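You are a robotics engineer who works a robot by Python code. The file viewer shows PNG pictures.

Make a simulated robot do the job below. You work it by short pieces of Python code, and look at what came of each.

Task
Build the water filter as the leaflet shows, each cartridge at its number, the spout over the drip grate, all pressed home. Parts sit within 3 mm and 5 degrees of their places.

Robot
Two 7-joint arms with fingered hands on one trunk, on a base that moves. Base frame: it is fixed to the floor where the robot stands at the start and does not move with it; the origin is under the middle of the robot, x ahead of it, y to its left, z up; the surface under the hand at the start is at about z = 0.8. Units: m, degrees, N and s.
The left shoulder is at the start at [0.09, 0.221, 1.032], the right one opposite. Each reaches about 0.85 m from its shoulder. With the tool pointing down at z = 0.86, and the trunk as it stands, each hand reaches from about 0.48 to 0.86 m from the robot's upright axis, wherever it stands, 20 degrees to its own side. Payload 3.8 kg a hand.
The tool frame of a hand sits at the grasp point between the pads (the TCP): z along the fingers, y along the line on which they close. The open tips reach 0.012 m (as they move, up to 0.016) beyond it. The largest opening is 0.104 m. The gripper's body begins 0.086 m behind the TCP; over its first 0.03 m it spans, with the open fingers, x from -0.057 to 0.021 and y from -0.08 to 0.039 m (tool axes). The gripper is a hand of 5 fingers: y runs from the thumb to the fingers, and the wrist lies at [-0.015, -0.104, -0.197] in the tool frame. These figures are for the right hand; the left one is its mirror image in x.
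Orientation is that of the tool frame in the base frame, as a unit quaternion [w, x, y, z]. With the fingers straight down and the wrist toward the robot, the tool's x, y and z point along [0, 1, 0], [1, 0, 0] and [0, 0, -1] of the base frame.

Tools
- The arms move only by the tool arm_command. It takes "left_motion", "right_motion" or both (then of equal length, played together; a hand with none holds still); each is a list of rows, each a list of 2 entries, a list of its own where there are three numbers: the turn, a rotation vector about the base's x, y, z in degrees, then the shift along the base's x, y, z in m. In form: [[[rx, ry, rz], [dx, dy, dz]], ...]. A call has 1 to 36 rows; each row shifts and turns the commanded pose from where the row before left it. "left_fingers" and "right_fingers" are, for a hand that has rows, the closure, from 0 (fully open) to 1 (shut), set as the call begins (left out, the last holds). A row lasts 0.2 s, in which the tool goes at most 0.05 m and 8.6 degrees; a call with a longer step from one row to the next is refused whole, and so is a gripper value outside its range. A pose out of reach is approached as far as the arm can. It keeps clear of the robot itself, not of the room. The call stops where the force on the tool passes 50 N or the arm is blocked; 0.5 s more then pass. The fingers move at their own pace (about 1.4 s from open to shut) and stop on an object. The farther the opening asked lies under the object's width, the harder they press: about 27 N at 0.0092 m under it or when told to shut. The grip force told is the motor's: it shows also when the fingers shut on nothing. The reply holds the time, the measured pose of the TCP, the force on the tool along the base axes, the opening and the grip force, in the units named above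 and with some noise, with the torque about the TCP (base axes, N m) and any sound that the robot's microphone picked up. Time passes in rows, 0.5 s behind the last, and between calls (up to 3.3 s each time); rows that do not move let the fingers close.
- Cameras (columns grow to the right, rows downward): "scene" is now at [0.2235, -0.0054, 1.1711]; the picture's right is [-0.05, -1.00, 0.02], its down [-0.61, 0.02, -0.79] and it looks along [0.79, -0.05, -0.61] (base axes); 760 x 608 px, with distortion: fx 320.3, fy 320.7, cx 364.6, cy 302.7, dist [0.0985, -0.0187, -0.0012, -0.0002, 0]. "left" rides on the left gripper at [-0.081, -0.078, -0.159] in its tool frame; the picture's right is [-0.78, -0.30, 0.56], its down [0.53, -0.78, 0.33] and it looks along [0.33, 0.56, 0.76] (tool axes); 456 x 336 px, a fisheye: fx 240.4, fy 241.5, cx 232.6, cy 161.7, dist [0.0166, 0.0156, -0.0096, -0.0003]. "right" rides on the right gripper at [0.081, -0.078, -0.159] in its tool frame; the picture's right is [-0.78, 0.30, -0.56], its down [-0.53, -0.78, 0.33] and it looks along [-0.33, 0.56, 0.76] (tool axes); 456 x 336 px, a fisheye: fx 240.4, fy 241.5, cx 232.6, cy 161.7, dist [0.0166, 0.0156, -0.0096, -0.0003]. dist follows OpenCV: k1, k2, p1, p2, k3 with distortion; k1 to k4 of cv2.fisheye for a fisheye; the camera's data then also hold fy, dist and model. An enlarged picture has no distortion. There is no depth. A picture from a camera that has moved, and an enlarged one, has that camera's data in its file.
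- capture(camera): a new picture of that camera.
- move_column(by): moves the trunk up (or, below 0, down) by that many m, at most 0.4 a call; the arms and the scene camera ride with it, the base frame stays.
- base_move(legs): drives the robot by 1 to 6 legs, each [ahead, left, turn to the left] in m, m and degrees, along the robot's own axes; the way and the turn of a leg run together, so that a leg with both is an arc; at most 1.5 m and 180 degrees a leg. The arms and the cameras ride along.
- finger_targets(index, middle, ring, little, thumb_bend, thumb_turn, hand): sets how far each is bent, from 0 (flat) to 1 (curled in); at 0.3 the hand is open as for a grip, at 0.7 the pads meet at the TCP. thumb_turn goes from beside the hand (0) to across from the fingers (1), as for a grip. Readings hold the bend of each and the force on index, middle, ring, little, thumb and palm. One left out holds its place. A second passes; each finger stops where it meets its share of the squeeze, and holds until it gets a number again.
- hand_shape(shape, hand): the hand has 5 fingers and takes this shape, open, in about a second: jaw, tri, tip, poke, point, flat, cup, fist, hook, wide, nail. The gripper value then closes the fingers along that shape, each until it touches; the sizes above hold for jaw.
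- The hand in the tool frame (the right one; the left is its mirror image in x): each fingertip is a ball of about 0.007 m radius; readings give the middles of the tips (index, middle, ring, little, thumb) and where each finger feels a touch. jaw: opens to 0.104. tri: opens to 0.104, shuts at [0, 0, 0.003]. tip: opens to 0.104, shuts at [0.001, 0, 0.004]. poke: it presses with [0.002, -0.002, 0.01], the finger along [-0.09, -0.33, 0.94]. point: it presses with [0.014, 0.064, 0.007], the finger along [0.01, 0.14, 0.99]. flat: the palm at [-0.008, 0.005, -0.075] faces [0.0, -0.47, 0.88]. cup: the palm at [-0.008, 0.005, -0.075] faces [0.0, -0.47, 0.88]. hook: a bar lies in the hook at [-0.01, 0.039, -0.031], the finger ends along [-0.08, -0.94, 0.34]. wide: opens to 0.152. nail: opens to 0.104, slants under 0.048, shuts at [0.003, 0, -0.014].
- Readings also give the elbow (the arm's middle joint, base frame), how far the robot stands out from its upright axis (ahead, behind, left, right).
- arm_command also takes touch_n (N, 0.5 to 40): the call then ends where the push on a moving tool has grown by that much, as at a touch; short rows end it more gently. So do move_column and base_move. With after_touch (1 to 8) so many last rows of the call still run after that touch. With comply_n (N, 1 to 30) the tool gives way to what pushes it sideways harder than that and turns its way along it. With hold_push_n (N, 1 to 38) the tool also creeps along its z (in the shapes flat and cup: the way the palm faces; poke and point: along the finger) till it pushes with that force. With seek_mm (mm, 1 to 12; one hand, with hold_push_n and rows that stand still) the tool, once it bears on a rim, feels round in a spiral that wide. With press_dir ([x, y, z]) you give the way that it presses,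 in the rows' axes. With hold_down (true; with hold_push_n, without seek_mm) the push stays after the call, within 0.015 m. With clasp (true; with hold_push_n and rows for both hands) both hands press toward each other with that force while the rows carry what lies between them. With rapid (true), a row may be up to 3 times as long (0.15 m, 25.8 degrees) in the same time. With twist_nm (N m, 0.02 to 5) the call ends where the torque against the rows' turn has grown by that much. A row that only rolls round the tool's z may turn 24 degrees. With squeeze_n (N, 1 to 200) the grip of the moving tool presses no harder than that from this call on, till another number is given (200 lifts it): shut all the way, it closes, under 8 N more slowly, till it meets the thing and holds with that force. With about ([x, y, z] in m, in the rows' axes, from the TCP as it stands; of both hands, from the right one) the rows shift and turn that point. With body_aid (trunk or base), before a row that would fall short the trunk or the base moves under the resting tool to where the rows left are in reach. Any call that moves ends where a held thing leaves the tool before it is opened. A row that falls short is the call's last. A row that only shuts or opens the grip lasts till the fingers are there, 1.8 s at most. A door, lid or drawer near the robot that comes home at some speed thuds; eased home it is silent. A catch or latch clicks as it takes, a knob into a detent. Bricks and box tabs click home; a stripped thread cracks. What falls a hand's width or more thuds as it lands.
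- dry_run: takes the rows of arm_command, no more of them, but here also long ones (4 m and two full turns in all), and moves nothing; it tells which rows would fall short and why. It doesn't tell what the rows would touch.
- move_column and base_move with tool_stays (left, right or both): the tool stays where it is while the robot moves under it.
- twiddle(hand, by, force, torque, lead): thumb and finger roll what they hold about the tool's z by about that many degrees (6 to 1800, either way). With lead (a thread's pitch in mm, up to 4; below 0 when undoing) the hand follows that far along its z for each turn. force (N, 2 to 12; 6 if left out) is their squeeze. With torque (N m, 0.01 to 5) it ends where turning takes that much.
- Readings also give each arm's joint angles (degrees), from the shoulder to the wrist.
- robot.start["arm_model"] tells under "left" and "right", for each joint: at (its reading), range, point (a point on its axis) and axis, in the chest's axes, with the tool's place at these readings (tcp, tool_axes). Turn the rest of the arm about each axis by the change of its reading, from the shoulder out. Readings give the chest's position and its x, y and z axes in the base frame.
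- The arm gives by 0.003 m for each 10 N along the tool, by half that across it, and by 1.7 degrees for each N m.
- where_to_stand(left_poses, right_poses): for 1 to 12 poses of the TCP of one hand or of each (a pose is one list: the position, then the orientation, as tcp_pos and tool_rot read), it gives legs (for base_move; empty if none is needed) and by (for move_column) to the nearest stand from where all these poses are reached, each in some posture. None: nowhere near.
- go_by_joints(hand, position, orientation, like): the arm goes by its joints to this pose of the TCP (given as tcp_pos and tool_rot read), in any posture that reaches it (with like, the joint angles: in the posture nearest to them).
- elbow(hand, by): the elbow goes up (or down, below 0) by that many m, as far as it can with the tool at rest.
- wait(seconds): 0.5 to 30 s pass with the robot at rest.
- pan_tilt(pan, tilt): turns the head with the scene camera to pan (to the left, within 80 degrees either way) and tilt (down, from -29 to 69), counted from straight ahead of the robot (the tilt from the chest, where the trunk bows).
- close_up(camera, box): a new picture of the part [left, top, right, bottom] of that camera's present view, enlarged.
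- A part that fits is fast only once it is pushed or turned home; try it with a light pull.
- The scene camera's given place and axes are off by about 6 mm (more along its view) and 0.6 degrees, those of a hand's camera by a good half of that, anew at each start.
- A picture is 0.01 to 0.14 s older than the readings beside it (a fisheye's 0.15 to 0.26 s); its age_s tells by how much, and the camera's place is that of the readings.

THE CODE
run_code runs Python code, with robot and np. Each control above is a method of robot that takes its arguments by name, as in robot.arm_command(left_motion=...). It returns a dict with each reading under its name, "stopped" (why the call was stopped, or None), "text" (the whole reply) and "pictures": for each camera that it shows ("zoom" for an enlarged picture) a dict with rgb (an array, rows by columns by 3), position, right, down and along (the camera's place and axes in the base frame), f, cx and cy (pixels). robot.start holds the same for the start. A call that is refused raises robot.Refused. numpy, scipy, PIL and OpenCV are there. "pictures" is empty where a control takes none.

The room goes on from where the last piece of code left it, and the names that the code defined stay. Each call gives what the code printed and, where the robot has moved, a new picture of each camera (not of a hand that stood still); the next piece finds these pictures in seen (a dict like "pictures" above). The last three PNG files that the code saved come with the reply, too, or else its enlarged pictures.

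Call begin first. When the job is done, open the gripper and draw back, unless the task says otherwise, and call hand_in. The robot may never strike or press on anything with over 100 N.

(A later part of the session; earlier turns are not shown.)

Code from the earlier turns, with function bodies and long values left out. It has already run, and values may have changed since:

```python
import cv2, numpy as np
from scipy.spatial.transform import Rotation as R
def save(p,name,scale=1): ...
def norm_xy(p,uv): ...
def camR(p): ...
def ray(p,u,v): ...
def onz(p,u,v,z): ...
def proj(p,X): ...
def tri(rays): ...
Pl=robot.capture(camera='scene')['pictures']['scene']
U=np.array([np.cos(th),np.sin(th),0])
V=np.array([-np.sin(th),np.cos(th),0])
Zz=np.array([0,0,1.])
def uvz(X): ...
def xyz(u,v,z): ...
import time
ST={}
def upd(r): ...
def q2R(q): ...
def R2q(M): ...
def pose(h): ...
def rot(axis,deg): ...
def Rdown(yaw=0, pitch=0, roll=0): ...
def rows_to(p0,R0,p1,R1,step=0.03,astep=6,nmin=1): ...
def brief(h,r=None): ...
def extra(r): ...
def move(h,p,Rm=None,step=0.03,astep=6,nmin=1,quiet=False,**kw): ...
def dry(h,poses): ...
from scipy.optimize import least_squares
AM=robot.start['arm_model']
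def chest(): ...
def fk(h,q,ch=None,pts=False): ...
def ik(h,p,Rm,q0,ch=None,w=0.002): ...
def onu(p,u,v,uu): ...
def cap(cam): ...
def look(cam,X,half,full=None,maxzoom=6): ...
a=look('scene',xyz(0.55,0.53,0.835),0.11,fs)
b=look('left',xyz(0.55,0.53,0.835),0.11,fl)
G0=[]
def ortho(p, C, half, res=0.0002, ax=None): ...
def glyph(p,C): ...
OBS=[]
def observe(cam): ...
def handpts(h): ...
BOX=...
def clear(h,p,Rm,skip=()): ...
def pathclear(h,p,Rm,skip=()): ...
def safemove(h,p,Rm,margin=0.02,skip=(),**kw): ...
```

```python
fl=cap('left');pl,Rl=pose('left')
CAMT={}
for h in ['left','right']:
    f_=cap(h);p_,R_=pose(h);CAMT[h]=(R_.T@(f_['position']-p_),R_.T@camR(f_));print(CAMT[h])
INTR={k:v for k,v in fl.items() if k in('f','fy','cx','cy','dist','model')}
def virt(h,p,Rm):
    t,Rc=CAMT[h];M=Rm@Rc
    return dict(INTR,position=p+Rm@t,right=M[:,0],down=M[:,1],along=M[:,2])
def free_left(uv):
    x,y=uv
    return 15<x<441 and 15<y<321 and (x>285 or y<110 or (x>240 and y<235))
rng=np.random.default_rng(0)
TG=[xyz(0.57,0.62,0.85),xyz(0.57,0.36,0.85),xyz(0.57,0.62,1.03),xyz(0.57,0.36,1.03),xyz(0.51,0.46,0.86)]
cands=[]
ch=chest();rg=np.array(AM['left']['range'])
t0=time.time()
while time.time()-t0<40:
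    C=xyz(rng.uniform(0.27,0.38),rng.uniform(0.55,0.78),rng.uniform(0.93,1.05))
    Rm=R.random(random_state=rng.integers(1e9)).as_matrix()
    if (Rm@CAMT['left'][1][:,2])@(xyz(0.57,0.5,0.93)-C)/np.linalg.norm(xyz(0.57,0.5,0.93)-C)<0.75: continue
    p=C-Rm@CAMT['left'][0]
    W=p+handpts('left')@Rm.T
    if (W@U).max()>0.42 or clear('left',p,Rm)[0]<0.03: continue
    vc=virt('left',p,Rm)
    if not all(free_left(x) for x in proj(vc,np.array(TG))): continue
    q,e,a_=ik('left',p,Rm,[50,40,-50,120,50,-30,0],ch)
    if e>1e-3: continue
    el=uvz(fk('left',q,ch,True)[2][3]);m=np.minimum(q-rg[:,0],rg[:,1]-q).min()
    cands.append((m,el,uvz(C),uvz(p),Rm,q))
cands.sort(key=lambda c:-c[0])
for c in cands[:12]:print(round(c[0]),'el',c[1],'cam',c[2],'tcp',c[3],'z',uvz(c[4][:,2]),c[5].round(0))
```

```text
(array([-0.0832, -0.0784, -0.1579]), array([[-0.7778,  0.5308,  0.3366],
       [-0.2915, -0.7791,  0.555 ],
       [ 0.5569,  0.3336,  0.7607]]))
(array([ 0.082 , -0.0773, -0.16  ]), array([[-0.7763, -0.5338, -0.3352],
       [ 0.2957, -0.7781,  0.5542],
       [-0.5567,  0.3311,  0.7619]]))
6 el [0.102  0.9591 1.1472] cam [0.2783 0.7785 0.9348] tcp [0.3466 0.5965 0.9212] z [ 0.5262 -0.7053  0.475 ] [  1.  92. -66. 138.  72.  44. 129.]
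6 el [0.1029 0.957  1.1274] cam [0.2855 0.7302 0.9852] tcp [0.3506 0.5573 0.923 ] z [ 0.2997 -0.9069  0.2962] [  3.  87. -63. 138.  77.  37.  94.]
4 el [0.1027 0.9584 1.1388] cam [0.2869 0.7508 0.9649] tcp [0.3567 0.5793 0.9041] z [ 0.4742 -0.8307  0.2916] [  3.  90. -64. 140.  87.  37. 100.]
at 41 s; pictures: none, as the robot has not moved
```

```python
HPL=handpts('left')
def opt_left(camgoal,TG,q0,umax=0.42,wcam=1.0,center=(335,130)):
    ch=chest();rg=np.array(AM['left']['range'])
    TG=np.array(TG)
    def f(q):
        p,Rm,P=fk('left',q,ch,True);vc=virt('left',p,Rm)
        W=p+HPL@Rm.T;W=np.c_[W@U,W@V,W[:,2]]
        c=(TG-vc['position'])@camR(vc)
        uv=proj(vc,TG)
        el=uvz(P[3])
        res=[wcam*(uvz(vc['position'])-camgoal)*10,[max(0,W[:,0].max()-umax)*100],[max(0,el[1]-0.90)*50],
             np.maximum(0,12-np.minimum(q-rg[:,0],rg[:,1]-q))*0.1,(uv.mean(0)-center)/100,
             np.maximum(0,np.minimum(275-uv[:,0],uv[:,1]-105))/20,np.maximum(0,uv[:,0]-435)/20,np.maximum(0,20-uv[:,1])/20,np.maximum(0,uv[:,1]-320)/20,np.maximum(0,0.05-c[:,2])*50]
        return np.concatenate(res)
    s=least_squares(f,q0,bounds=(rg[:,0],rg[:,1]),max_nfev=150)
    p,Rm,P=fk('left',s.x,ch,True);vc=virt('left',p,Rm)
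    print('cost',round(s.cost,2),'q',s.x.round(0),'cam',uvz(vc['position']),'tcp',uvz(p),'z',uvz(Rm[:,2]),'el',uvz(P[3]),proj(vc,TG).round(0).tolist(),clear('left',p,Rm))
    return p,Rm,s.x
sol=[]
for q0 in [[50,40,-50,120,50,-30,0],[20,40,-50,120,70,20,60],[20,20,-30,110,0,0,0],[0,30,-40,100,-30,30,90],[30,20,-60,110,90,-40,-30]]:
    sol.append(opt_left(np.array([0.32,0.66,0.97]),TG,np.array(q0,float)))
```

```text
cost 3.82 q [ 82.  57. -52. 144. 105. -83. -93.] cam [0.3215 0.6653 1.1797] tcp [0.3633 0.5108 1.0685] z [ 0.6444 -0.3632 -0.6729] el [0.2682 0.9014 1.1406] [[440.0, 204.0], [311.0, 237.0], [440.0, 311.0], [267.0, 309.0], [337.0, 206.0]] (np.float64(0.12173681896309368), 'leaf')
cost 0.21 q [-37.  56. -22. 134.  92.  15.  58.] cam [0.2755 0.6852 0.9475] tcp [0.3586 0.5343 0.8563] z [ 0.4364 -0.8891  0.138 ] el [-0.0092  0.9     1.0231] [[284.0, 19.0], [306.0, 166.0], [435.0, 20.0], [404.0, 180.0], [298.0, 149.0]] (np.float64(0.0), 'table')
cost 1.17 q [-35.  56. -19. 135.  49.  54. -83.] cam [0.2638 0.5983 0.8528] tcp [0.4086 0.6199 0.9815] z [0.9903 0.1007 0.0957] el [-0.0019  0.9014  1.0204] [[408.0, 251.0], [435.0, 53.0], [283.0, 209.0], [324.0, 54.0], [427.0, 93.0]] (np.float64(0.020797487913449486), 'leaf')
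cost 0.21 q [-37.  56. -22. 134.  92.  15.  58.] cam [0.2755 0.6852 0.9475] tcp [0.3586 0.5343 0.8563] z [ 0.4363 -0.8891  0.138 ] el [-0.0092  0.9     1.0231] [[284.0, 19.0], [306.0, 166.0], [435.0, 20.0], [404.0, 180.0], [298.0, 149.0]] (np.float64(0.0), 'table')
cost 89.91 q [ 24.  33. -59. 108.  82. -39. -26.] cam [0.2851 0.4732 0.9127] tcp [0.3368 0.3468 0.7736] z [-0.3289 -0.5063 -0.7971] el [0.1828 0.8056 0.9247] [[568.0, 3.0], [19.0, 147.0], [544.0, 166.0], [-36.0, 0.0], [-39.0, 208.0]] (np.float64(0.0), 'table')
at 41 s; pictures: none, as the robot has not moved
```

```python
TG=[xyz(0.57,0.62,0.85),xyz(0.57,0.36,0.85),xyz(0.57,0.62,1.06),xyz(0.57,0.36,1.06),xyz(0.51,0.46,0.86)]
pP,RP,qP=opt_left(np.array([0.30,0.68,1.0]),TG,sol[1][2],umax=0.385,wcam=2)
q0=np.array(ST['left_joint angles'])
for t in np.linspace(0,1,9):
    p,Rm,P=fk('left',q0+(qP-q0)*t,pts=True);print(uvz(p),uvz(P[3]),clear('left',p,Rm))
```

```text
cost 1.19 q [-55.  54.  -7. 139.  58.  10.  90.] cam [0.2515 0.7053 0.9685] tcp [0.3255 0.5488 0.879 ] z [ 0.3875 -0.9099  0.1478] el [-0.047   0.9004  1.0607] [[276.0, 16.0], [300.0, 149.0], [437.0, 18.0], [407.0, 164.0], [290.0, 132.0]] (np.float64(0.03500251669565454), 'table')
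[0.4989 0.4897 0.9901] [0.3047 0.8662 1.1229] (np.float64(0.04960096554960051), 'riser')
[0.4743 0.4565 0.953 ] [0.2806 0.87   1.0675] (np.float64(0.036205050898743575), 'riser')
[0.4518 0.4357 0.9285] [0.2423 0.8741 1.0221] (np.float64(0.0), 'leaf')
[0.4332 0.4292 0.9117] [0.1934 0.8782 0.9902] (np.float64(0.013053197546984197), 'plate')
[0.417  0.4367 0.8986] [0.1386 0.8825 0.9739] (np.float64(0.0), 'plate')
[0.4002 0.4563 0.8875] [0.0825 0.8868 0.9741] (np.float64(0.0), 'plate')
[0.3798 0.4844 0.8791] [0.0301 0.8913 0.9902] (np.float64(3.9039755100889195e-06), 'table')
[0.3547 0.5168 0.8755] [-0.0142  0.8958  1.0201] (np.float64(0.006996125163940956), 'table')
[0.3255 0.5488 0.879 ] [-0.047   0.9004  1.0607] (np.float64(0.035002516695654455), 'table')
at 41 s; pictures: none, as the robot has not moved
```

```python
def simpath(h,wps,n=6):
    p0,R0=pose(h);q=np.array(ST[h+'_joint angles'])
    for p,Rm in wps:
        rv=R.from_matrix(Rm@R0.T).as_rotvec()
        for t in np.linspace(0,1,n+1)[1:]:
            pp=p0+(p-p0)*t;RR=R.from_rotvec(rv*t).as_matrix()@R0
            q,e,a_=ik(h,pp,RR,q);print(q.round(0),round(e,4),'el',uvz(fk(h,q,pts=True)[2][3]),clear(h,pp,RR))
        p0,R0=p,Rm
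w1=(xyz(0.36,0.44,0.99),Rdown(-85,10,0))
w2=(xyz(0.325,0.49,0.91),RP)
simpath('left',[w1,w2,(pP,RP)],4)
dry('left',[w1,w2,(pP,RP)])
```

```text
[ 79.  50. -68. 120.  89. -64.  -8.] 0.0 el [0.2954 0.8731 1.1128] (np.float64(0.04604229773539749), 'riser')
[ 75.  51. -66. 126.  89. -62.  -8.] 0.0 el [0.2866 0.879  1.1044] (np.float64(0.06436853408017505), 'riser')
[ 72.  52. -64. 132.  88. -60.  -7.] 0.0 el [0.2791 0.8829 1.0959] (np.float64(0.08178529344501234), 'leaf')
[ 69.  53. -63. 137.  87. -58.  -7.] 0.0 el [0.2732 0.8848 1.0872] (np.float64(0.09323186126921962), 'leaf')
[ 27.  58. -35. 139.  88. -47.   5.] 0.0 el [0.1735 0.9065 1.0184] (np.float64(0.041077550866395716), 'leaf')
[ -8.  61. -18. 141.  93. -26.  16.] 0.0 el [0.0814 0.9183 1.0174] (np.float64(0.06575551712462839), 'leaf')
[ -4.  77. -45. 143.  94.  14.  40.] 0.0 el [0.0967 0.9469 1.0813] (np.float64(0.06010517787223516), 'table')
[  6.  73. -72. 144. 108.  39.  49.] 0.0048 el [0.0987 0.9381 1.0566] (np.float64(0.0539226493032016), 'table')
[ -0.  76. -66. 144. 105.  38.  53.] 0.0005 el [0.0918 0.9438 1.0717] (np.float64(0.0488269356910667), 'table')
[ -1.  79. -66. 143. 100.  38.  59.] 0.0 el [0.0924 0.9479 1.0843] (np.float64(0.04450406462850175), 'table')
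[ -1.  81. -66. 141.  95.  38.  66.] 0.0 el [0.0938 0.9509 1.0953] (np.float64(0.03972218478082134), 'table')
[ -1.  83. -67. 139.  91.  39.  71.] 0.0 el [0.095  0.9531 1.1047] (np.float64(0.03500251669565454), 'table')
left hand would fall short: row 2 (row 2: joint 4 at its end (1 is at the shoulder); short by 0.009 m and 16.0 degrees; another posture of the arm reaches the last pose; with body_aid the robot looks for a place from which the rows are in reach)
left fingertips at the last pose, as now bent (base frame): [[0.544, 0.397, 0.847], [0.534, 0.394, 0.834], [0.524, 0.395, 0.82], [0.511, 0.412, 0.807], [0.45, 0.404, 0.917]]
at 41 s; pictures: scene
```

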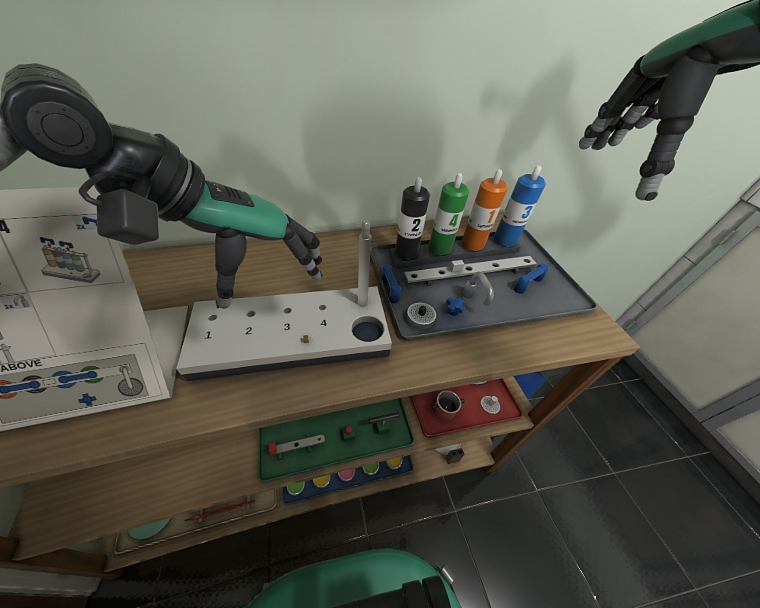

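```python
def opt_left(camgoal,TG,q0,umax=0.42,wcam=1.0,center=(335,130),elv=0.86,marg=16):
    ch=chest();rg=np.array(AM['left']['range'])
    TG=np.array(TG)
    def f(q):
        p,Rm,P=fk('left',q,ch,True);vc=virt('left',p,Rm)
        W=p+HPL@Rm.T;W=np.c_[W@U,W@V,W[:,2]]
        c=(TG-vc['position'])@camR(vc)
        uv=proj(vc,TG)
        el=uvz(P[3])
        res=[wcam*(uvz(vc['position'])-camgoal)*10,[max(0,W[:,0].max()-umax)*100],[max(0,el[1]-elv)*50],
             np.maximum(0,marg-np.minimum(q-rg[:,0],rg[:,1]-q))*0.2,(uv.mean(0)-center)/200,
             np.maximum(0,np.minimum(275-uv[:,0],uv[:,1]-105))/20,np.maximum(0,uv[:,0]-440)/20,np.maximum(0,15-uv[:,1])/20,np.maximum(0,uv[:,1]-320)/20,np.maximum(0,0.05-c[:,2])*50]
        return np.concatenate(res)
    s=least_squares(f,q0,bounds=(rg[:,0],rg[:,1]),max_nfev=150)
    p,Rm,P=fk('left',s.x,ch,True);vc=virt('left',p,Rm)
    print('cost',round(s.cost,2),'q',s.x.round(0),'cam',uvz(vc['position']),'tcp',uvz(p),'z',uvz(Rm[:,2]),'el',uvz(P[3]),proj(vc,TG).round(0).tolist(),clear('left',p,Rm))
    return p,Rm,s.x
TG=[xyz(0.57,0.62,0.85),xyz(0.57,0.36,0.85),xyz(0.57,0.62,1.04),xyz(0.57,0.36,1.06),xyz(0.51,0.46,0.86)]
so=[opt_left(np.array(g),TG,np.array([-20,40,-30,125,80,15,60.]),umax=0.39,wcam=1.5) for g in [(0.29,0.58,0.94),(0.28,0.64,0.93),(0.28,0.52,0.98)]]
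print(uvz(onz(Pl,400,173,1.0)),uvz(onz(Pl,437,160,1.0)))
o,d=ray(Pl,400,173);print(uvz(o+d*(1.04-o@V)/(d@V)))
```

```text
cost 0.72 q [ -8.  47. -69. 129. 104.  56.  37.] cam [0.2131 0.5849 0.9323] tcp [0.3364 0.4674 0.8376] z [ 0.6786 -0.7252  0.1163] el [0.0484 0.8599 0.9517] [[306.0, 14.0], [316.0, 175.0], [442.0, 14.0], [435.0, 190.0], [313.0, 135.0]] (np.float64(0.008803700347358058), 'table')
cost 0.39 q [-40.  45. -28. 129.  71.  21.  65.] cam [0.2282 0.6572 0.9179] tcp [0.3292 0.5144 0.8316] z [ 0.5058 -0.847   0.1633] el [-0.0488  0.86    0.9997] [[300.0, 13.0], [315.0, 162.0], [441.0, 15.0], [425.0, 173.0], [312.0, 136.0]] (np.float64(0.00874846464173451), 'table')
cost 0.51 q [ 26.  29. -97. 129. 129.  97.  31.] cam [0.2169 0.5051 0.9812] tcp [0.3495 0.4187 0.8673] z [ 0.8345 -0.551   0.0029] el [0.1769 0.7815 0.9105] [[311.0, 20.0], [312.0, 185.0], [441.0, 15.0], [441.0, 210.0], [305.0, 129.0]] (np.float64(0.020551051795634843), 'table')
[0.1855 1.1489 1.    ] [0.2971 1.17   1.    ]
[0.1783 1.04   1.0197]
at 41 s; pictures: none, as the robot has not moved
```

```python
TG=[xyz(0.57,0.62,0.85),xyz(0.57,0.42,0.85),xyz(0.57,0.62,0.97),xyz(0.57,0.42,0.97)]
so=[opt_left(np.array(g),TG,np.array([-20,40,-30,125,80,15,60.]),umax=0.375,wcam=1.5,center=(330,100)) for g in [(0.29,0.60,0.96),(0.28,0.64,0.95)]]
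pP,RP,qP=so[0]
w2=(xyz(0.33,0.42,0.93),RP)
simpath('left',[w1,w2,(pP,RP)],3)
dry('left',[w1,w2,(pP,RP)])
```

```text
cost 0.86 q [-15.  47. -61. 130. 114.  53.  28.] cam [0.22   0.59   0.9216] tcp [0.3269 0.4823 0.7992] z [ 0.6898 -0.7221 -0.0521] el [0.023  0.86   0.9588] [[353.0, 20.0], [364.0, 155.0], [441.0, 14.0], [440.0, 163.0]] (np.float64(0.023321476398717844), 'table')
cost 0.6 q [-41.  45. -29. 129.  97.  19.  41.] cam [0.2305 0.6528 0.9079] tcp [0.3195 0.5175 0.7993] z [ 0.5398 -0.841   0.0356] el [-0.0523  0.86    1.0027] [[348.0, 14.0], [357.0, 142.0], [441.0, 14.0], [428.0, 151.0]] (np.float64(0.02369141710435907), 'table')
[ 78.  50. -67. 122.  89. -63.  -8.] 0.0 el [0.2924 0.8753 1.11  ] (np.float64(0.04900749592636459), 'riser')
[ 73.  52. -65. 130.  89. -61.  -7.] 0.0 el [0.2815 0.8819 1.0988] (np.float64(0.08006025122426522), 'leaf')
[ 69.  53. -63. 137.  87. -58.  -7.] 0.0 el [0.2732 0.8848 1.0872] (np.float64(0.09323186126921962), 'leaf')
[ 46.  69. -65. 144.  58. -20.  45.] 0.0083 el [0.1828 0.9313 1.0772] (np.float64(0.09987491332591832), 'leaf')
[ 38.  62. -91. 144. 130.  43.  -8.] 0.0265 el [0.176  0.9122 1.0294] (np.float64(0.07339597415389924), 'plate')
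[-15.  30. -66. 144. 121.  66.  -3.] 0.0071 el [0.0047 0.7866 0.9153] (np.float64(0.06973326149954624), 'table')
[-16.  38. -63. 142. 121.  61.   6.] 0.0 el [0.0096 0.8256 0.9361] (np.float64(0.04366115058017144), 'table')
[-14.  44. -63. 136. 119.  58.  18.] 0.0 el [0.0228 0.8499 0.95  ] (np.float64(0.02243033096188297), 'table')
[-13.  47. -63. 130. 115.  54.  28.] 0.0 el [0.0303 0.8625 0.9588] (np.float64(0.023321476398717844), 'table')
left hand would fall short: row 2, 3 (row 2: joint 4 at its end (1 is at the shoulder); short by 0.053 m and 126.0 degrees; the last pose is in reach with the trunk moved by -0.05 m; with body_aid the robot looks for a place from which the rows are in reach)
left fingertips at the last pose, as now bent (base frame): [[0.518, 0.357, 0.765], [0.508, 0.353, 0.751], [0.496, 0.353, 0.738], [0.477, 0.366, 0.73], [0.435, 0.319, 0.839]]
at 41 s; pictures: scene
```

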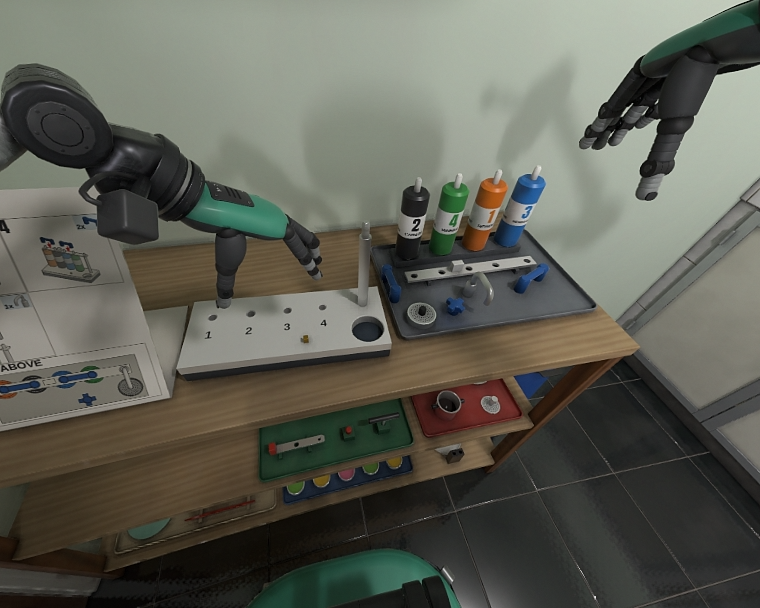

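```python
qP=np.array([-45,45,-27,131,92,17,48.])
q1=np.array([69,53,-63,137,87,-58,-7.])
def jpath(h,qs,n=5):
    for qa,qb in zip(qs[:-1],qs[1:]):
        for t in np.linspace(0,1,n+1)[1:]:
            p,Rm,P=fk(h,qa+(qb-qa)*t,pts=True);W=p+handpts(h)@Rm.T
            print((qa+(qb-qa)*t).round(0),uvz(p),'el',uvz(P[3]),clear(h,p,Rm),'umin',(W@U).min().round(3))
qm=np.array([10,42,-33,139,92,-40,5.])
jpath('left',[q1,qm,qP])
p,Rm=fk('left',qP);vc=virt('left',p,Rm);print(uvz(vc['position']),proj(vc,np.array(TG+[xyz(0.57,0.36,1.04),xyz(0.57,0.62,1.04)])))
```

```text
[ 57.  51. -57. 137.  88. -54.  -5.] [0.337  0.4167 0.9879] el [0.2599 0.8784 1.0501] (np.float64(0.0952367147927044), 'leaf') umin 0.239
[ 45.  49. -51. 138.  89. -51.  -2.] [0.3176 0.3979 0.9915] el [0.2384 0.8715 1.0148] (np.float64(0.060695445009869384), 'leaf') umin 0.239
[ 34.  46. -45. 138.  90. -47.   0.] [0.3059 0.3856 0.998 ] el [0.209  0.8644 0.9837] (np.float64(0.04576066732171633), 'leaf') umin 0.243
[ 22.  44. -39. 139.  91. -44.   3.] [0.302  0.3802 1.0039] el [0.1725 0.8573 0.9588] (np.float64(0.05619068868375935), 'leaf') umin 0.25
[ 10.  42. -33. 139.  92. -40.   5.] [0.305  0.3823 1.006 ] el [0.1303 0.8502 0.9415] (np.float64(0.0778466506590377), 'leaf') umin 0.245
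[ -1.  43. -32. 137.  92. -29.  14.] [0.3226 0.387  0.9846] el [0.0871 0.8526 0.9408] (np.float64(0.0951943566153294), 'leaf') umin 0.244
[-12.  43. -31. 136.  92. -17.  22.] [0.3372 0.4031 0.9512] el [0.0449 0.855  0.9481] (np.float64(0.05852509238838403), 'plate') umin 0.197
[-23.  44. -29. 134.  92.  -6.  31.] [0.3424 0.4305 0.9073] el [0.0054 0.8574 0.9632] (np.float64(0.023186382747002205), 'table') umin 0.149
[-34.  44. -28. 133.  92.   6.  39.] [0.3327 0.4682 0.8571] el [-0.0302  0.8598  0.9853] (np.float64(0.015442355680202736), 'table') umin 0.1
[-45.  45. -27. 131.  92.  17.  48.] [0.3049 0.5144 0.8071] el [-0.0607  0.8622  1.0134] (np.float64(0.038842201462644), 'table') umin 0.052
[0.2219 0.6572 0.9107] [[352.5956   8.159 ]
 [355.3957 132.8665]
 [443.1664  14.1529]
 [424.5772 146.388 ]
 [452.3575 182.9638]
 [492.8044  24.2984]]
at 41 s; pictures: none, as the robot has not moved
```

```python
r=upd(robot.hand_shape(shape='fist',hand='left'))
r=safemove('left',*w1);robot.wait(seconds=0.5);observe('left');print(uvz(ST['left_elbow']),ST['stands out'])
def jrows(h,qa,qb,n):
    p0,R0=pose(h);rows=[]
    for t in np.linspace(0,1,n+1)[1:]:
        p,Rm=fk(h,qa+(qb-qa)*t);rows+=rows_to(p0,R0,p,Rm,0.03,6);p0,R0=p,Rm
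    return rows
rows=jrows('left',q1,qm,6)
print(robot.dry_run(left_motion=rows)['text'])
save(cap('left'),'a.png')
```

```text
left uvz [0.359  0.4397 0.9885] F [-0.3, 0.1, -0.7] M [-0.01, -0.01, -0.01] w 0.0001 gf 0.1 ff [0.0, 0.0, 0.0, 0.1, 0.1, 0.0] stop: None
  > left joints allow a turn about the tool's z of: [190.0, -10.0]
   err [-1.0887  0.0704 -1.5   ] [ 0.2401 -0.3054  0.2286] J [75.4, 54.8, -69.3, 137.8, 88.1, -54.4, -6.1]
left obs 2
[0.2763 0.8897 1.1076] [0.524, 0.353, 0.506, 0.579]
every row is in reach
left fingertips at the last pose, as now bent (base frame): [[0.452, 0.292, 1.034], [0.46, 0.292, 1.021], [0.472, 0.297, 1.011], [0.482, 0.298, 1.002], [0.428, 0.252, 1.039]]
at 44 s; pictures: scene, left, a.png
```

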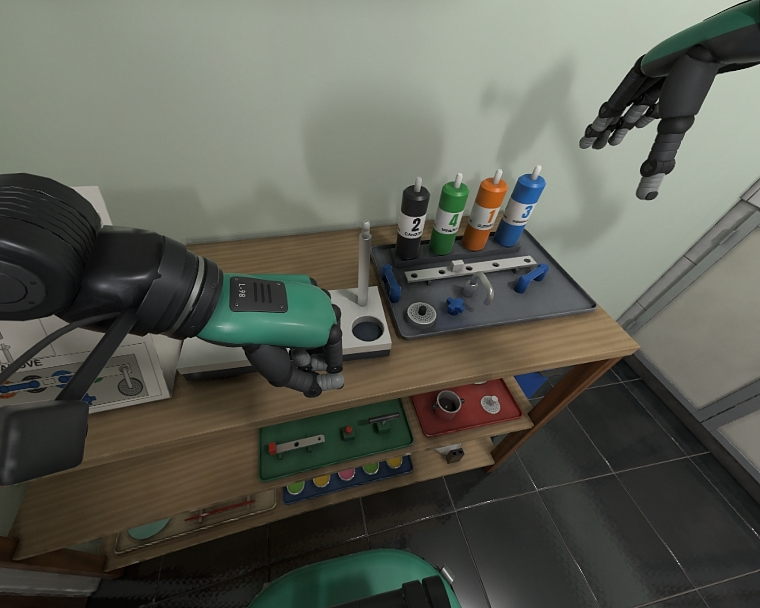

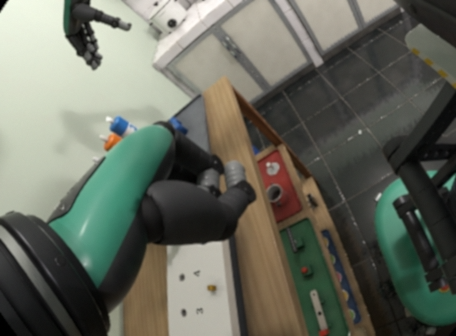

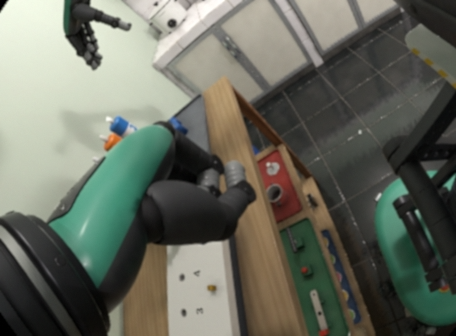

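```python
r=upd(robot.arm_command(left_motion=rows));brief('left');extra(r);print(ST['left_joint angles'],uvz(ST['left_elbow']),ST['stands out'])
for qq in [qP,np.array([-38,45,-27,133,88,17,58.]),np.array([-40,45,-27,131,75,17,65.])]:
    p,Rm=fk('left',qq);vc=virt('left',p,Rm);print(uvz(p),uvz(vc['position']),proj(vc,np.array(TG+[xyz(0.57,0.36,1.04),xyz(0.57,0.62,1.04)])).round(0).tolist(),clear('left',p,Rm))
rows=jrows('left',qm,qP,8)
print(robot.dry_run(left_motion=rows)['text'])
```

```text
left uvz [0.3069 0.3829 1.0084] F [0.1, -0.2, -0.2] M [-0.01, 0.02, 0.01] w 0.0001 gf 0.0 ff [0.0, 0.0, 0.0, 0.1, 0.1, 0.1] stop: None
  > left joints allow a turn about the tool's z of: [190.0, 0.0]
[41.9, 60.3, -64.3, 139.1, 116.3, -16.8, -7.4] [0.1999 0.9053 1.0363] [0.524, 0.353, 0.527, 0.579]
[0.3049 0.5144 0.8069] [0.2219 0.6572 0.9104] [[353.0, 8.0], [356.0, 133.0], [443.0, 14.0], [425.0, 146.0], [452.0, 183.0], [493.0, 24.0]] (np.float64(0.03887698327060107), 'table')
[0.3511 0.511  0.8593] [0.2546 0.6627 0.9346] [[298.0, 15.0], [298.0, 141.0], [395.0, 25.0], [369.0, 157.0], [397.0, 193.0], [450.0, 38.0]] (np.float64(0.005388673905090846), 'table')
[0.3341 0.5091 0.8451] [0.2403 0.6592 0.9268] [[298.0, 6.0], [307.0, 130.0], [392.0, 8.0], [378.0, 139.0], [409.0, 173.0], [445.0, 15.0]] (np.float64(0.010907811283074305), 'table')
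every row is in reach
left fingertips at the last pose, as now bent (base frame): [[0.452, 0.434, 0.809], [0.44, 0.431, 0.8], [0.427, 0.434, 0.792], [0.417, 0.435, 0.782], [0.485, 0.402, 0.806]]
at 47 s; pictures: scene, left
```

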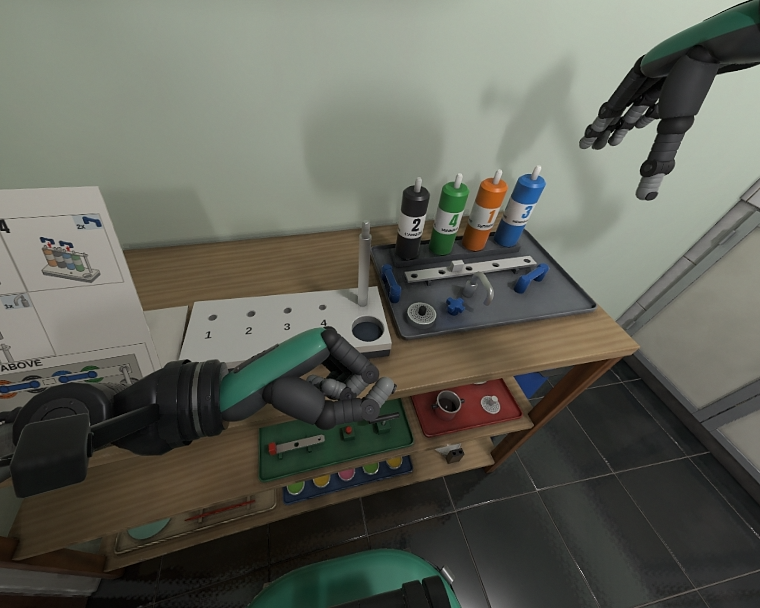

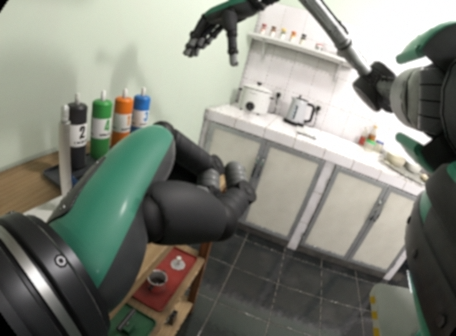

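```python
qP=np.array([-40,45,-27,133,86,17,58.])
pP,RP=fk('left',qP);pP=pP-0.015*U
pM,RM=fk('left',(qm+qP)/2);pM=pM-0.02*U
print(uvz(pP),clear('left',pP,RP),uvz(pM))
r=safemove('left',pM,RM,margin=0.015);print(uvz(ST['left_elbow']),ST['stands out'])
if r and ST['stands out'][2]<0.585:
    r=safemove('left',pP,RP,margin=0.015);print(uvz(ST['left_elbow']),ST['stands out'])
```

```text
[0.3243 0.5094 0.8523] (np.float64(0.021014718136467155), 'table') [0.3301 0.414  0.9488]
left uvz [0.3292 0.4136 0.9486] F [-0.2, -0.1, -0.1] M [-0.03, 0.02, 0.03] w 0.0001 gf 0.0 ff [0.0, 0.0, 0.1, 0.0, 0.0, 0.1] stop: None
  > left joints allow a turn about the tool's z of: [200.0, -20.0]
   err [-0.987  -0.0185 -0.1802] [-0.0424 -0.1356  0.1244] J [-12.1, 52.4, -37.8, 138.2, 137.3, -1.8, -15.4]
[0.0529 0.8865 0.9758] [0.524, 0.353, 0.514, 0.579]
left uvz [0.3252 0.51   0.8501] F [0.2, 0.5, -1.0] M [-0.02, 0.0, 0.01] w 0.0001 gf 0.1 ff [0.1, 0.1, 0.1, 0.1, 0.0, 0.0] stop: None
  > left joints allow a turn about the tool's z of: [30.0, -180.0]
   err [ 1.0506  0.1987 -2.162 ] [-0.3007  0.2802 -0.0207] J [-52.9, 24.0, -13.9, 133.2, 144.0, -6.5, -12.1]
[-0.1253  0.7734  1.0075] [0.524, 0.353, 0.4, 0.579]
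at 52 s; pictures: scene, left
```

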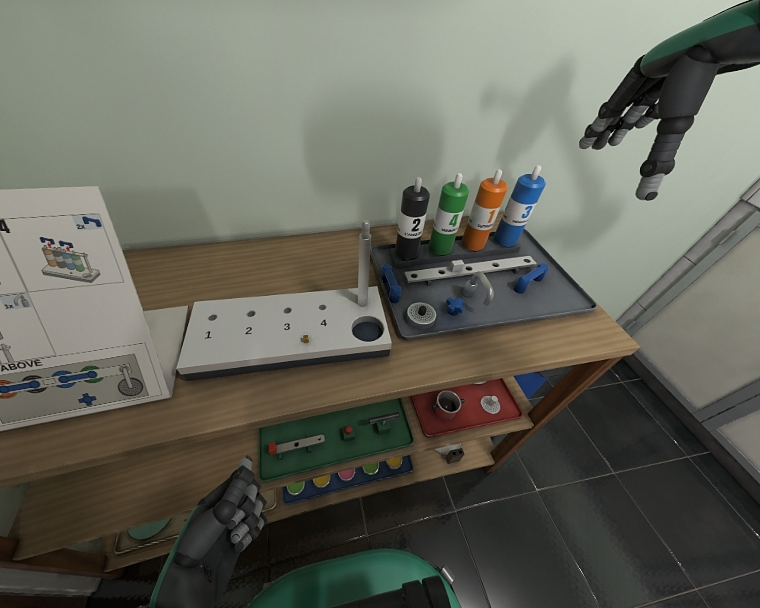

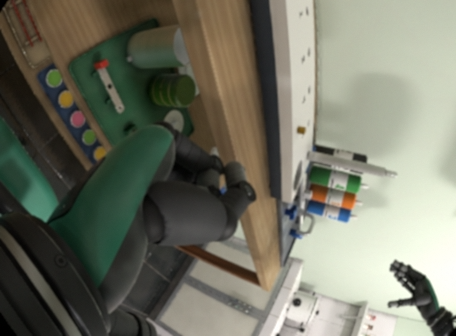

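```python
pl,Rl=pose('left');cpos=pl+Rl@CAMT['left'][0]
Rn=rot(Zz,10)@Rl;pn=cpos-Rn@CAMT['left'][0]+xyz(0.0,0.0,0.015)
print(uvz(pn),clear('left',pn,Rn))
r=safemove('left',pn,Rn,margin=0.0);print(uvz(ST['left_elbow']),ST['stands out'])
robot.wait(seconds=0.5)
G0=[xyz(0.535,0.62-0.061*i,0.853) for i in range(4)]
observe('left')
for k,o in [((0.56,0.30,1.10),(0,0,0)),((0.55,0.44,1.09),(10,0,0))]:
    r=safemove('right',xyz(*k),Rdown(*o));robot.wait(seconds=0.6);observe('right')
save(cap('right'),'a.png')
```

```text
[0.3501 0.5286 0.8651] (np.float64(0.008184808989421357), 'table')
left uvz [0.3502 0.5294 0.8656] F [-0.1, 0.0, 0.2] M [0.0, 0.01, 0.0] w 0.0001 gf 0.0 ff [0.0, 0.1, 0.0, 0.0, 0.1, 0.0] stop: None
  > left joints allow a turn about the tool's z of: [20.0, -180.0]
   err [0.415  0.7339 0.5   ] [-0.0576 -0.3298  0.081 ] J [-54.0, 14.4, -13.2, 135.8, 142.0, -2.4, -13.7]
[-0.1415  0.7297  1.0029] [0.524, 0.353, 0.345, 0.579]
left obs 3
right uvz [0.5606 0.3023 1.1011] F [-0.4, -0.4, -0.2] M [0.0, 0.01, 0.03] w 0.1038 gf 0.1 ff [0.0, 0.1, 0.1, 0.0, 0.0, 0.1] stop: None
  > right joints allow a turn about the tool's z of: [140.0, -160.0]
   err [1.3544 1.9191 1.1   ] [-0.1684  0.4417 -0.2574] J [84.8, 45.2, -53.5, 114.1, 59.3, -101.1, 55.4]
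right obs 3
right uvz [0.5513 0.4382 1.0917] F [1.7, -0.2, 0.1] M [0.02, 0.0, 0.0] w 0.1038 gf 0.0 ff [0.1, 0.1, 0.1, 0.1, 0.0, 0.0] stop: None
  > right joints allow a turn about the tool's z of: [130.0, -150.0]
   err [ 0.5976 -2.1229  1.7   ] [ 0.2061 -0.4251  0.2219] J [88.5, 26.2, -60.6, 108.0, 55.3, -99.8, 58.9]
right obs 4
at 58 s; pictures: scene, right, left, a.png
```

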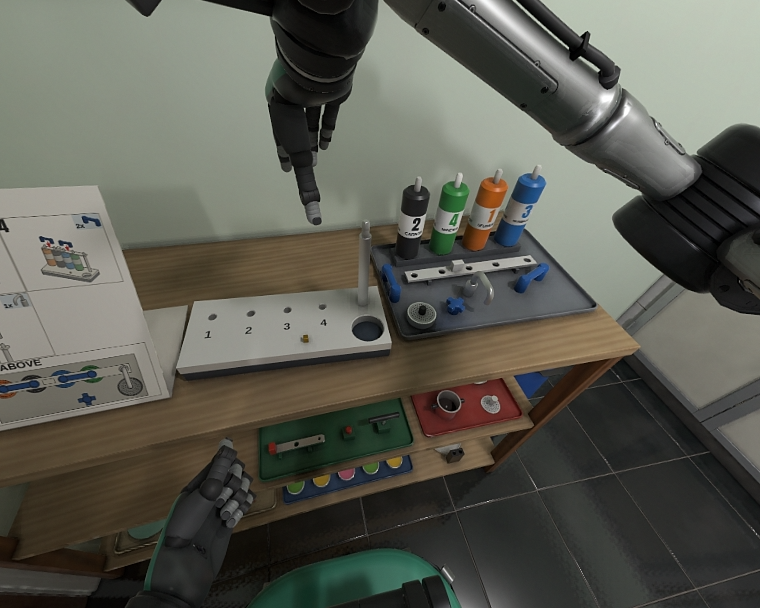

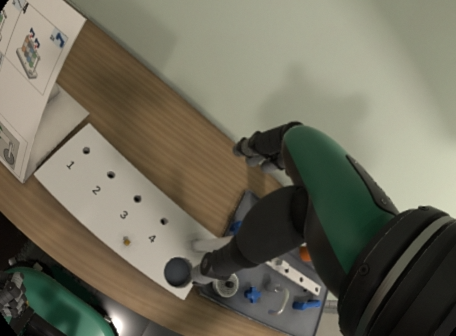

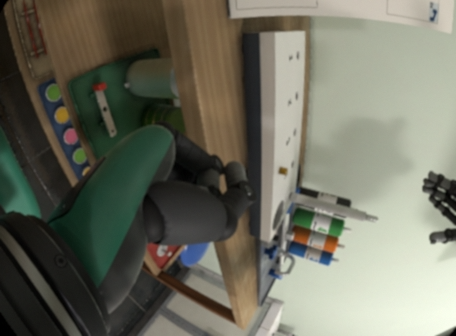

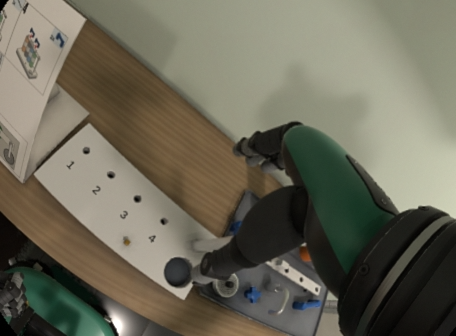

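```python
def settle(t=0.5): return upd(robot.wait(seconds=t))
settle();brief('right')
for k,o in [((0.55,0.50,1.0),(10,0,0)),((0.56,0.53,0.95),(35,0,0)),((0.58,0.50,0.98),(60,0,0)),((0.60,0.50,1.0),(30,-15,0)),((0.55,0.50,1.0),(20,10,-15)),((0.53,0.48,1.02),(-15,0,0)),((0.53,0.46,1.08),(-10,0,15))]:
    r=safemove('right',xyz(*k),Rdown(*o),quiet=True)
    if r is None: continue
    settle(0.6);brief('right');print(ST['right_joint angles']);observe('right')
r=safemove('right',xyz(0.56,0.22,1.10),Rdown(0))
for pn,tl in [(10,30),(30,45),(-25,55),(5,62),(-35,30),(20,15),(-10,42)]:
    upd(robot.pan_tilt(pan=pn,tilt=tl));settle(0.5);observe('scene')
save(cap('right'),'a.png')
```

```text
right uvz [0.5513 0.4382 1.0917] F [-0.2, -0.1, 0.2] M [-0.01, 0.02, 0.0] w 0.1038 gf 0.0 ff [0.1, 0.0, 0.0, 0.0, 0.0, 0.1] stop: None
right uvz [0.548  0.501  0.9982] F [-0.8, -0.3, 0.1] M [-0.01, -0.02, 0.05] w 0.1038 gf 0.1 ff [0.0, 0.1, 0.1, 0.0, 0.0, 0.0] stop: None
[82.1, 18.5, -70.7, 104.4, 44.4, -93.7, 65.7]
right obs 3
right uvz [0.5614 0.5296 0.9518] F [0.8, 0.1, -0.6] M [-0.03, 0.0, 0.02] w 0.1038 gf 0.0 ff [0.0, 0.1, 0.0, 0.1, 0.1, 0.0] stop: None
[77.6, 19.4, -72.3, 98.4, 49.5, -74.3, 40.6]
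right obs 2
right uvz [0.5784 0.5001 0.9798] F [0.4, 0.2, 0.7] M [0.01, 0.01, 0.03] w 0.1038 gf 0.0 ff [0.0, 0.0, 0.0, 0.0, 0.0, 0.0] stop: None
[79.9, 23.9, -67.4, 91.4, 72.5, -68.3, 2.5]
right obs 4
right uvz [0.601  0.5005 1.0003] F [0.1, -1.1, -0.1] M [-0.01, 0.03, 0.0] w 0.1038 gf 0.0 ff [0.1, 0.0, 0.0, 0.0, 0.0, 0.0] stop: None
[89.1, 11.2, -70.6, 75.2, 66.8, -86.3, 30.4]
right obs 4
right uvz [0.5508 0.5015 1.0011] F [-0.1, -0.3, 0.8] M [-0.01, 0.0, 0.02] w 0.1038 gf 0.0 ff [0.1, 0.0, 0.0, 0.0, 0.0, 0.1] stop: None
[90.2, 18.4, -82.9, 109.4, 36.5, -91.7, 62.9]
right obs 4
right uvz [0.5291 0.4768 1.0182] F [0.3, 0.7, -0.4] M [0.0, -0.01, 0.0] w 0.1038 gf 0.1 ff [0.0, 0.0, 0.1, 0.0, 0.1, 0.1] stop: None
[92.4, 16.4, -77.8, 105.0, 50.8, -107.7, 93.5]
right obs 3
right uvz [0.5306 0.461  1.08  ] F [-0.5, 0.9, -0.6] M [0.04, 0.0, 0.03] w 0.1038 gf 0.1 ff [0.0, 0.0, 0.1, 0.1, 0.0, 0.1] stop: None
[94.2, 29.6, -70.4, 114.9, 57.4, -95.7, 93.2]
right obs 3
right uvz [0.5591 0.2184 1.1015] F [0.0, -0.5, 0.4] M [-0.02, 0.02, -0.01] w 0.1038 gf 0.0 ff [0.0, 0.1, 0.1, 0.1, 0.0, 0.0] stop: None
  > right joints allow a turn about the tool's z of: [150.0, -160.0]
   err [-1.4217 -1.2015  1.5   ] [ 0.2906 -0.2163 -0.3227] J [92.4, 63.5, -62.5, 116.1, 69.8, -88.4, 49.4]
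scene obs 4
scene obs 4
scene obs 4
scene obs 4
scene obs 3
scene obs 4
scene obs 4
at 89 s; pictures: scene, right, a.png
```

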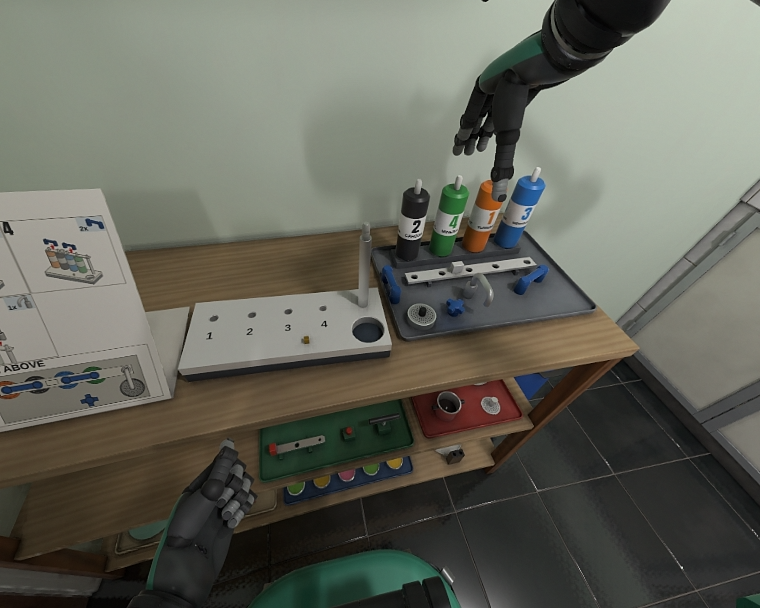

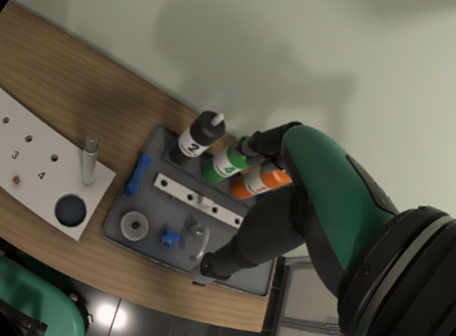

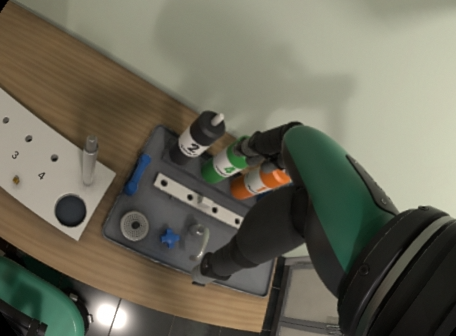

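```python
CAMS=['scene','left','right']
CAL={c:np.zeros(6) for c in CAMS}
def fix(p,cal=None):
    if p.get('fixed'): return p
    c=(cal or CAL)[p['cam']];M=camR(p);M2=M@R.from_rotvec(c[3:]).as_matrix()
    return dict(p,position=np.array(p['position'])+M@c[:3],right=M2[:,0],down=M2[:,1],along=M2[:,2],fixed=True)
def resid(x,obs):
    cal={c:x[6*i:6*i+6] for i,c in enumerate(CAMS)};G=x[18:].reshape(-1,3);out=[]
    for o in obs:
        p=fix(o['p'],cal);X=G[o['i']];d=np.linalg.norm(X-p['position'])
        out.append((proj(p,X)[0]-o['uv'])/p['f']*d*1000)
    return np.array(out)
def prior(x):
    s=np.r_[[6]*3,[10]*3,[3.5]*3,[6]*3,[3.5]*3,[6]*3]/1000
    return x[:18]/s*0.2
x0=np.r_[np.zeros(18),np.array(G0).ravel()]
s=least_squares(lambda x:np.r_[resid(x,OBS).ravel(),prior(x)],x0,loss='soft_l1',f_scale=0.3,x_scale=0.001)
rr=resid(s.x,OBS)
for i,c in enumerate(CAMS):
    m=np.array([o['cam']==c for o in OBS]);print(c,s.x[6*i:6*i+3]*1000,np.degrees(s.x[6*i+3:6*i+6]),'med',np.median(np.linalg.norm(rr[m],axis=1)),'max',np.abs(rr[m]).max())
for g in s.x[18:].reshape(-1,3):print(uvz(g))
cov=np.linalg.inv(s.jac.T@s.jac)*0.15**2;print(np.sqrt(np.diag(cov))*1000)
print([(o['cam'],o['i'],r_.round(2).tolist()) for o,r_ in zip(OBS,rr) if np.abs(r_).max()>0.35])
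```

```text
scene [-2.2823  4.1672  7.9165] [ 0.7008  0.6771 -0.3526] med 0.14949419927125646 max 0.30594252269161615
left [-4.2152  2.307   4.4133] [ 0.7302  0.2996 -0.1383] med 0.46133841768912065 max 1.860405334949658
right [ 1.2354 -5.8645 -6.0758] [-0.7035  0.1601 -0.4936] med 0.9202162651691743 max 2.0059854341432177
[0.5468 0.615  0.844 ]
[0.5467 0.5528 0.8436]
[0.5458 0.49   0.8439]
[0.5447 0.4277 0.8442]
[0.199  0.245  0.0831 0.4279 0.3531 0.1476 0.3134 0.3759 0.2033 1.0114 0.8026 0.5002 0.2294 0.3389 0.2887 0.8495 0.7551 0.6321 0.1529 0.0903 0.2056
 0.1274 0.0898 0.1637 0.1157 0.0967 0.1591 0.1235 0.1223 0.2096]
[('left', 1, [-0.06, -0.47]), ('left', 3, [-0.45, -0.05]), ('left', 0, [0.41, 0.89]), ('left', 3, [-0.1, 0.38]), ('left', 1, [0.77, 0.07]), ('left', 2, [0.76, -0.13]), ('left', 3, [0.69, -0.06]), ('left', 2, [-0.47, -0.16]), ('left', 3, [-0.45, 0.08]), ('left', 2, [-0.48, -0.1]), ('left', 3, [-0.48, 0.11]), ('left', 2, [-0.4, -0.1]), ('left', 3, [-0.4, 0.1]), ('left', 2, [0.02, 1.86]), ('left', 3, [0.19, 1.09]), ('left', 0, [0.81, 0.32]), ('left', 1, [0.18, -0.42]), ('left', 2, [0.1, -0.53]), ('right', 2, [-0.25, 0.73]), ('right', 3, [-0.26, 0.96]), ('right', 0, [1.1, -0.41]), ('right', 1, [1.26, -0.47]), ('right', 2, [0.75, -0.19]), ('right', 3, [0.39, -0.03]), ('right', 0, [1.61, 1.44]), ('right', 1, [1.29, 1.1]), ('right', 2, [0.87, 1.31]), ('right', 0, [1.32, -0.16]), ('right', 2, [0.58, -0.62]), ('right', 0, [0.21, 0.38]), ('right', 1, [0.41, 0.3]), ('right', 3, [-0.2, -0.99]), ('right', 0, [-0.3, -1.34]), ('right', 1, [-0.08, -1.46]), ('right', 2, [-0.71, -1.42]), ('right', 3, [-1.51, -1.72]), ('right', 1, [-0.45, -0.3]), ('right', 2, [-0.63, -0.12]), ('right', 3, [-2.01, 0.53]), ('right', 1, [-0.11, 0.64]), ('right', 2, [-0.2, 1.03]), ('right',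 3, [-0.6, 1.37])]
at 89 s; pictures: none, as the robot has not moved
```

```python
for k in range(3):
    settle(0.5)
    for h in ['left','right']:
        rr_=robot.capture(camera=h);f_=rr_['pictures'][h];p_,R_=pose(h)
        pf,Rf=fk(h,ST[h+'_joint angles'])
        print(h,R_.T@(f_['position']-p_),(R_.T@camR(f_)).ravel(),'fk',(pf-p_)*1000,np.degrees(R.from_matrix(Rf@R_.T).as_rotvec()))
print(rr_['text'],rr_.keys())
views={}
for o in OBS:
    if o['cam']!='scene': views.setdefault((o['cam'],tuple(np.round(o['p']['position'],3))),[]).append(o)
G=s.x[18:].reshape(-1,3)
for k,v in views.items():
    print(k[0],uvz(k[1]),[ (o['i'],((uvz(onz(o['p'],*o['uv'],0.844))-uvz(G[o['i']]))[:2]*1000).round(1).tolist()) for o in v])
```

```text
left [-0.0814 -0.0811 -0.1588] [-0.7748  0.5359  0.3354 -0.2959 -0.7762  0.5568  0.5587  0.3322  0.7599] fk [ 0.1376  0.1938 -0.0847] [ 0.2307 -0.0957 -0.1113]
right [ 0.0816 -0.0775 -0.1589] [-0.7761 -0.5355 -0.3332  0.2969 -0.7763  0.556  -0.5564  0.3326  0.7615] fk [0.8515 1.5366 0.0018] [ 0.0451 -0.0877 -0.1026]
left [-0.0815 -0.0811 -0.1588] [-0.7748  0.5359  0.3354 -0.2959 -0.7762  0.5568  0.5587  0.3322  0.7599] fk [ 0.1376  0.1938 -0.0847] [ 0.2307 -0.0957 -0.1113]
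right [ 0.0816 -0.0775 -0.1589] [-0.7761 -0.5354 -0.3332  0.2969 -0.7763  0.556  -0.5564  0.3326  0.7615] fk [0.8515 1.5366 0.0018] [ 0.0451 -0.0877 -0.1026]
left [-0.0815 -0.0811 -0.1588] [-0.7748  0.5359  0.3354 -0.2959 -0.7762  0.5568  0.5587  0.3322  0.7599] fk [ 0.1376  0.1938 -0.0847] [ 0.2307 -0.0957 -0.1113]
right [ 0.0816 -0.0775 -0.1589] [-0.7761 -0.5355 -0.3332  0.2969 -0.7763  0.556  -0.5564  0.3326  0.7615] fk [0.8515 1.5366 0.0018] [ 0.0451 -0.0877 -0.1026]
taken dict_keys(['stopped', 'text', 'taken', 'pictures'])
left [0.3389 0.5413 1.27  ] [(0, [-5.9, 2.7]), (1, [-6.3, 2.5]), (2, [-5.9, 2.3]), (3, [-5.6, 2.1])]
left [0.4203 0.4477 1.24  ] [(0, [-4.6, 0.9]), (1, [-4.9, 0.6]), (2, [-4.7, 0.3]), (3, [-4.5, -0.1])]
left [0.3672 0.5368 1.19  ] [(1, [-4.7, 2.9]), (2, [-4.4, 2.9]), (3, [-4.1, 2.7])]
left [0.3954 0.5355 1.149 ] [(0, [-3.5, 5.1]), (2, [-3.6, 3.9]), (3, [-3.4, 3.4]), (0, [-3.5, 5.0]), (2, [-3.6, 3.8]), (3, [-3.4, 3.3]), (0, [-3.4, 5.0]), (2, [-3.6, 3.8]), (3, [-3.3, 3.3])]
left [0.2682 0.5366 1.132 ] [(2, [-1.0, 4.7]), (3, [-0.5, 4.5])]
left [0.2273 0.6622 0.945 ] [(0, [9.6, -1.7]), (1, [9.8, -4.8]), (2, [10.8, -8.3])]
right [0.4855 0.3832 1.261 ] [(1, [2.2, -1.8]), (2, [2.6, -0.9]), (3, [2.8, -0.0])]
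right [0.4594 0.5036 1.25  ] [(0, [0.9, -0.3]), (1, [0.6, 0.5]), (2, [1.0, 1.4]), (3, [1.3, 2.4])]
right [0.4567 0.5687 1.157 ] [(0, [0.4, 0.5]), (1, [0.1, 1.5]), (2, [0.5, 2.9])]
right [0.4494 0.5511 1.109 ] [(0, [-1.5, -1.3]), (2, [-1.6, 1.5])]
right [0.4698 0.4723 1.138 ] [(0, [-0.0, -1.2]), (1, [-0.4, -0.5]), (2, [-0.2, 0.5]), (3, [-0.0, 1.5])]
right [0.5319 0.5527 1.174 ] [(0, [0.1, -2.6]), (1, [-0.3, -1.6]), (2, [0.0, -0.5]), (3, [0.4, 0.5])]
right [0.4163 0.5772 1.116 ] [(0, [0.9, -2.3]), (1, [0.7, -1.3]), (2, [1.1, 0.1]), (3, [2.4, 1.0])]
right [0.4757 0.5778 1.176 ] [(1, [1.0, -0.5]), (2, [1.5, 0.8]), (3, [2.0, 1.7])]
right [0.4604 0.5125 1.255 ] [(0, [2.0, 0.2]), (1, [1.6, 0.9]), (2, [1.9, 1.9])]
at 91 s; pictures: scene
```

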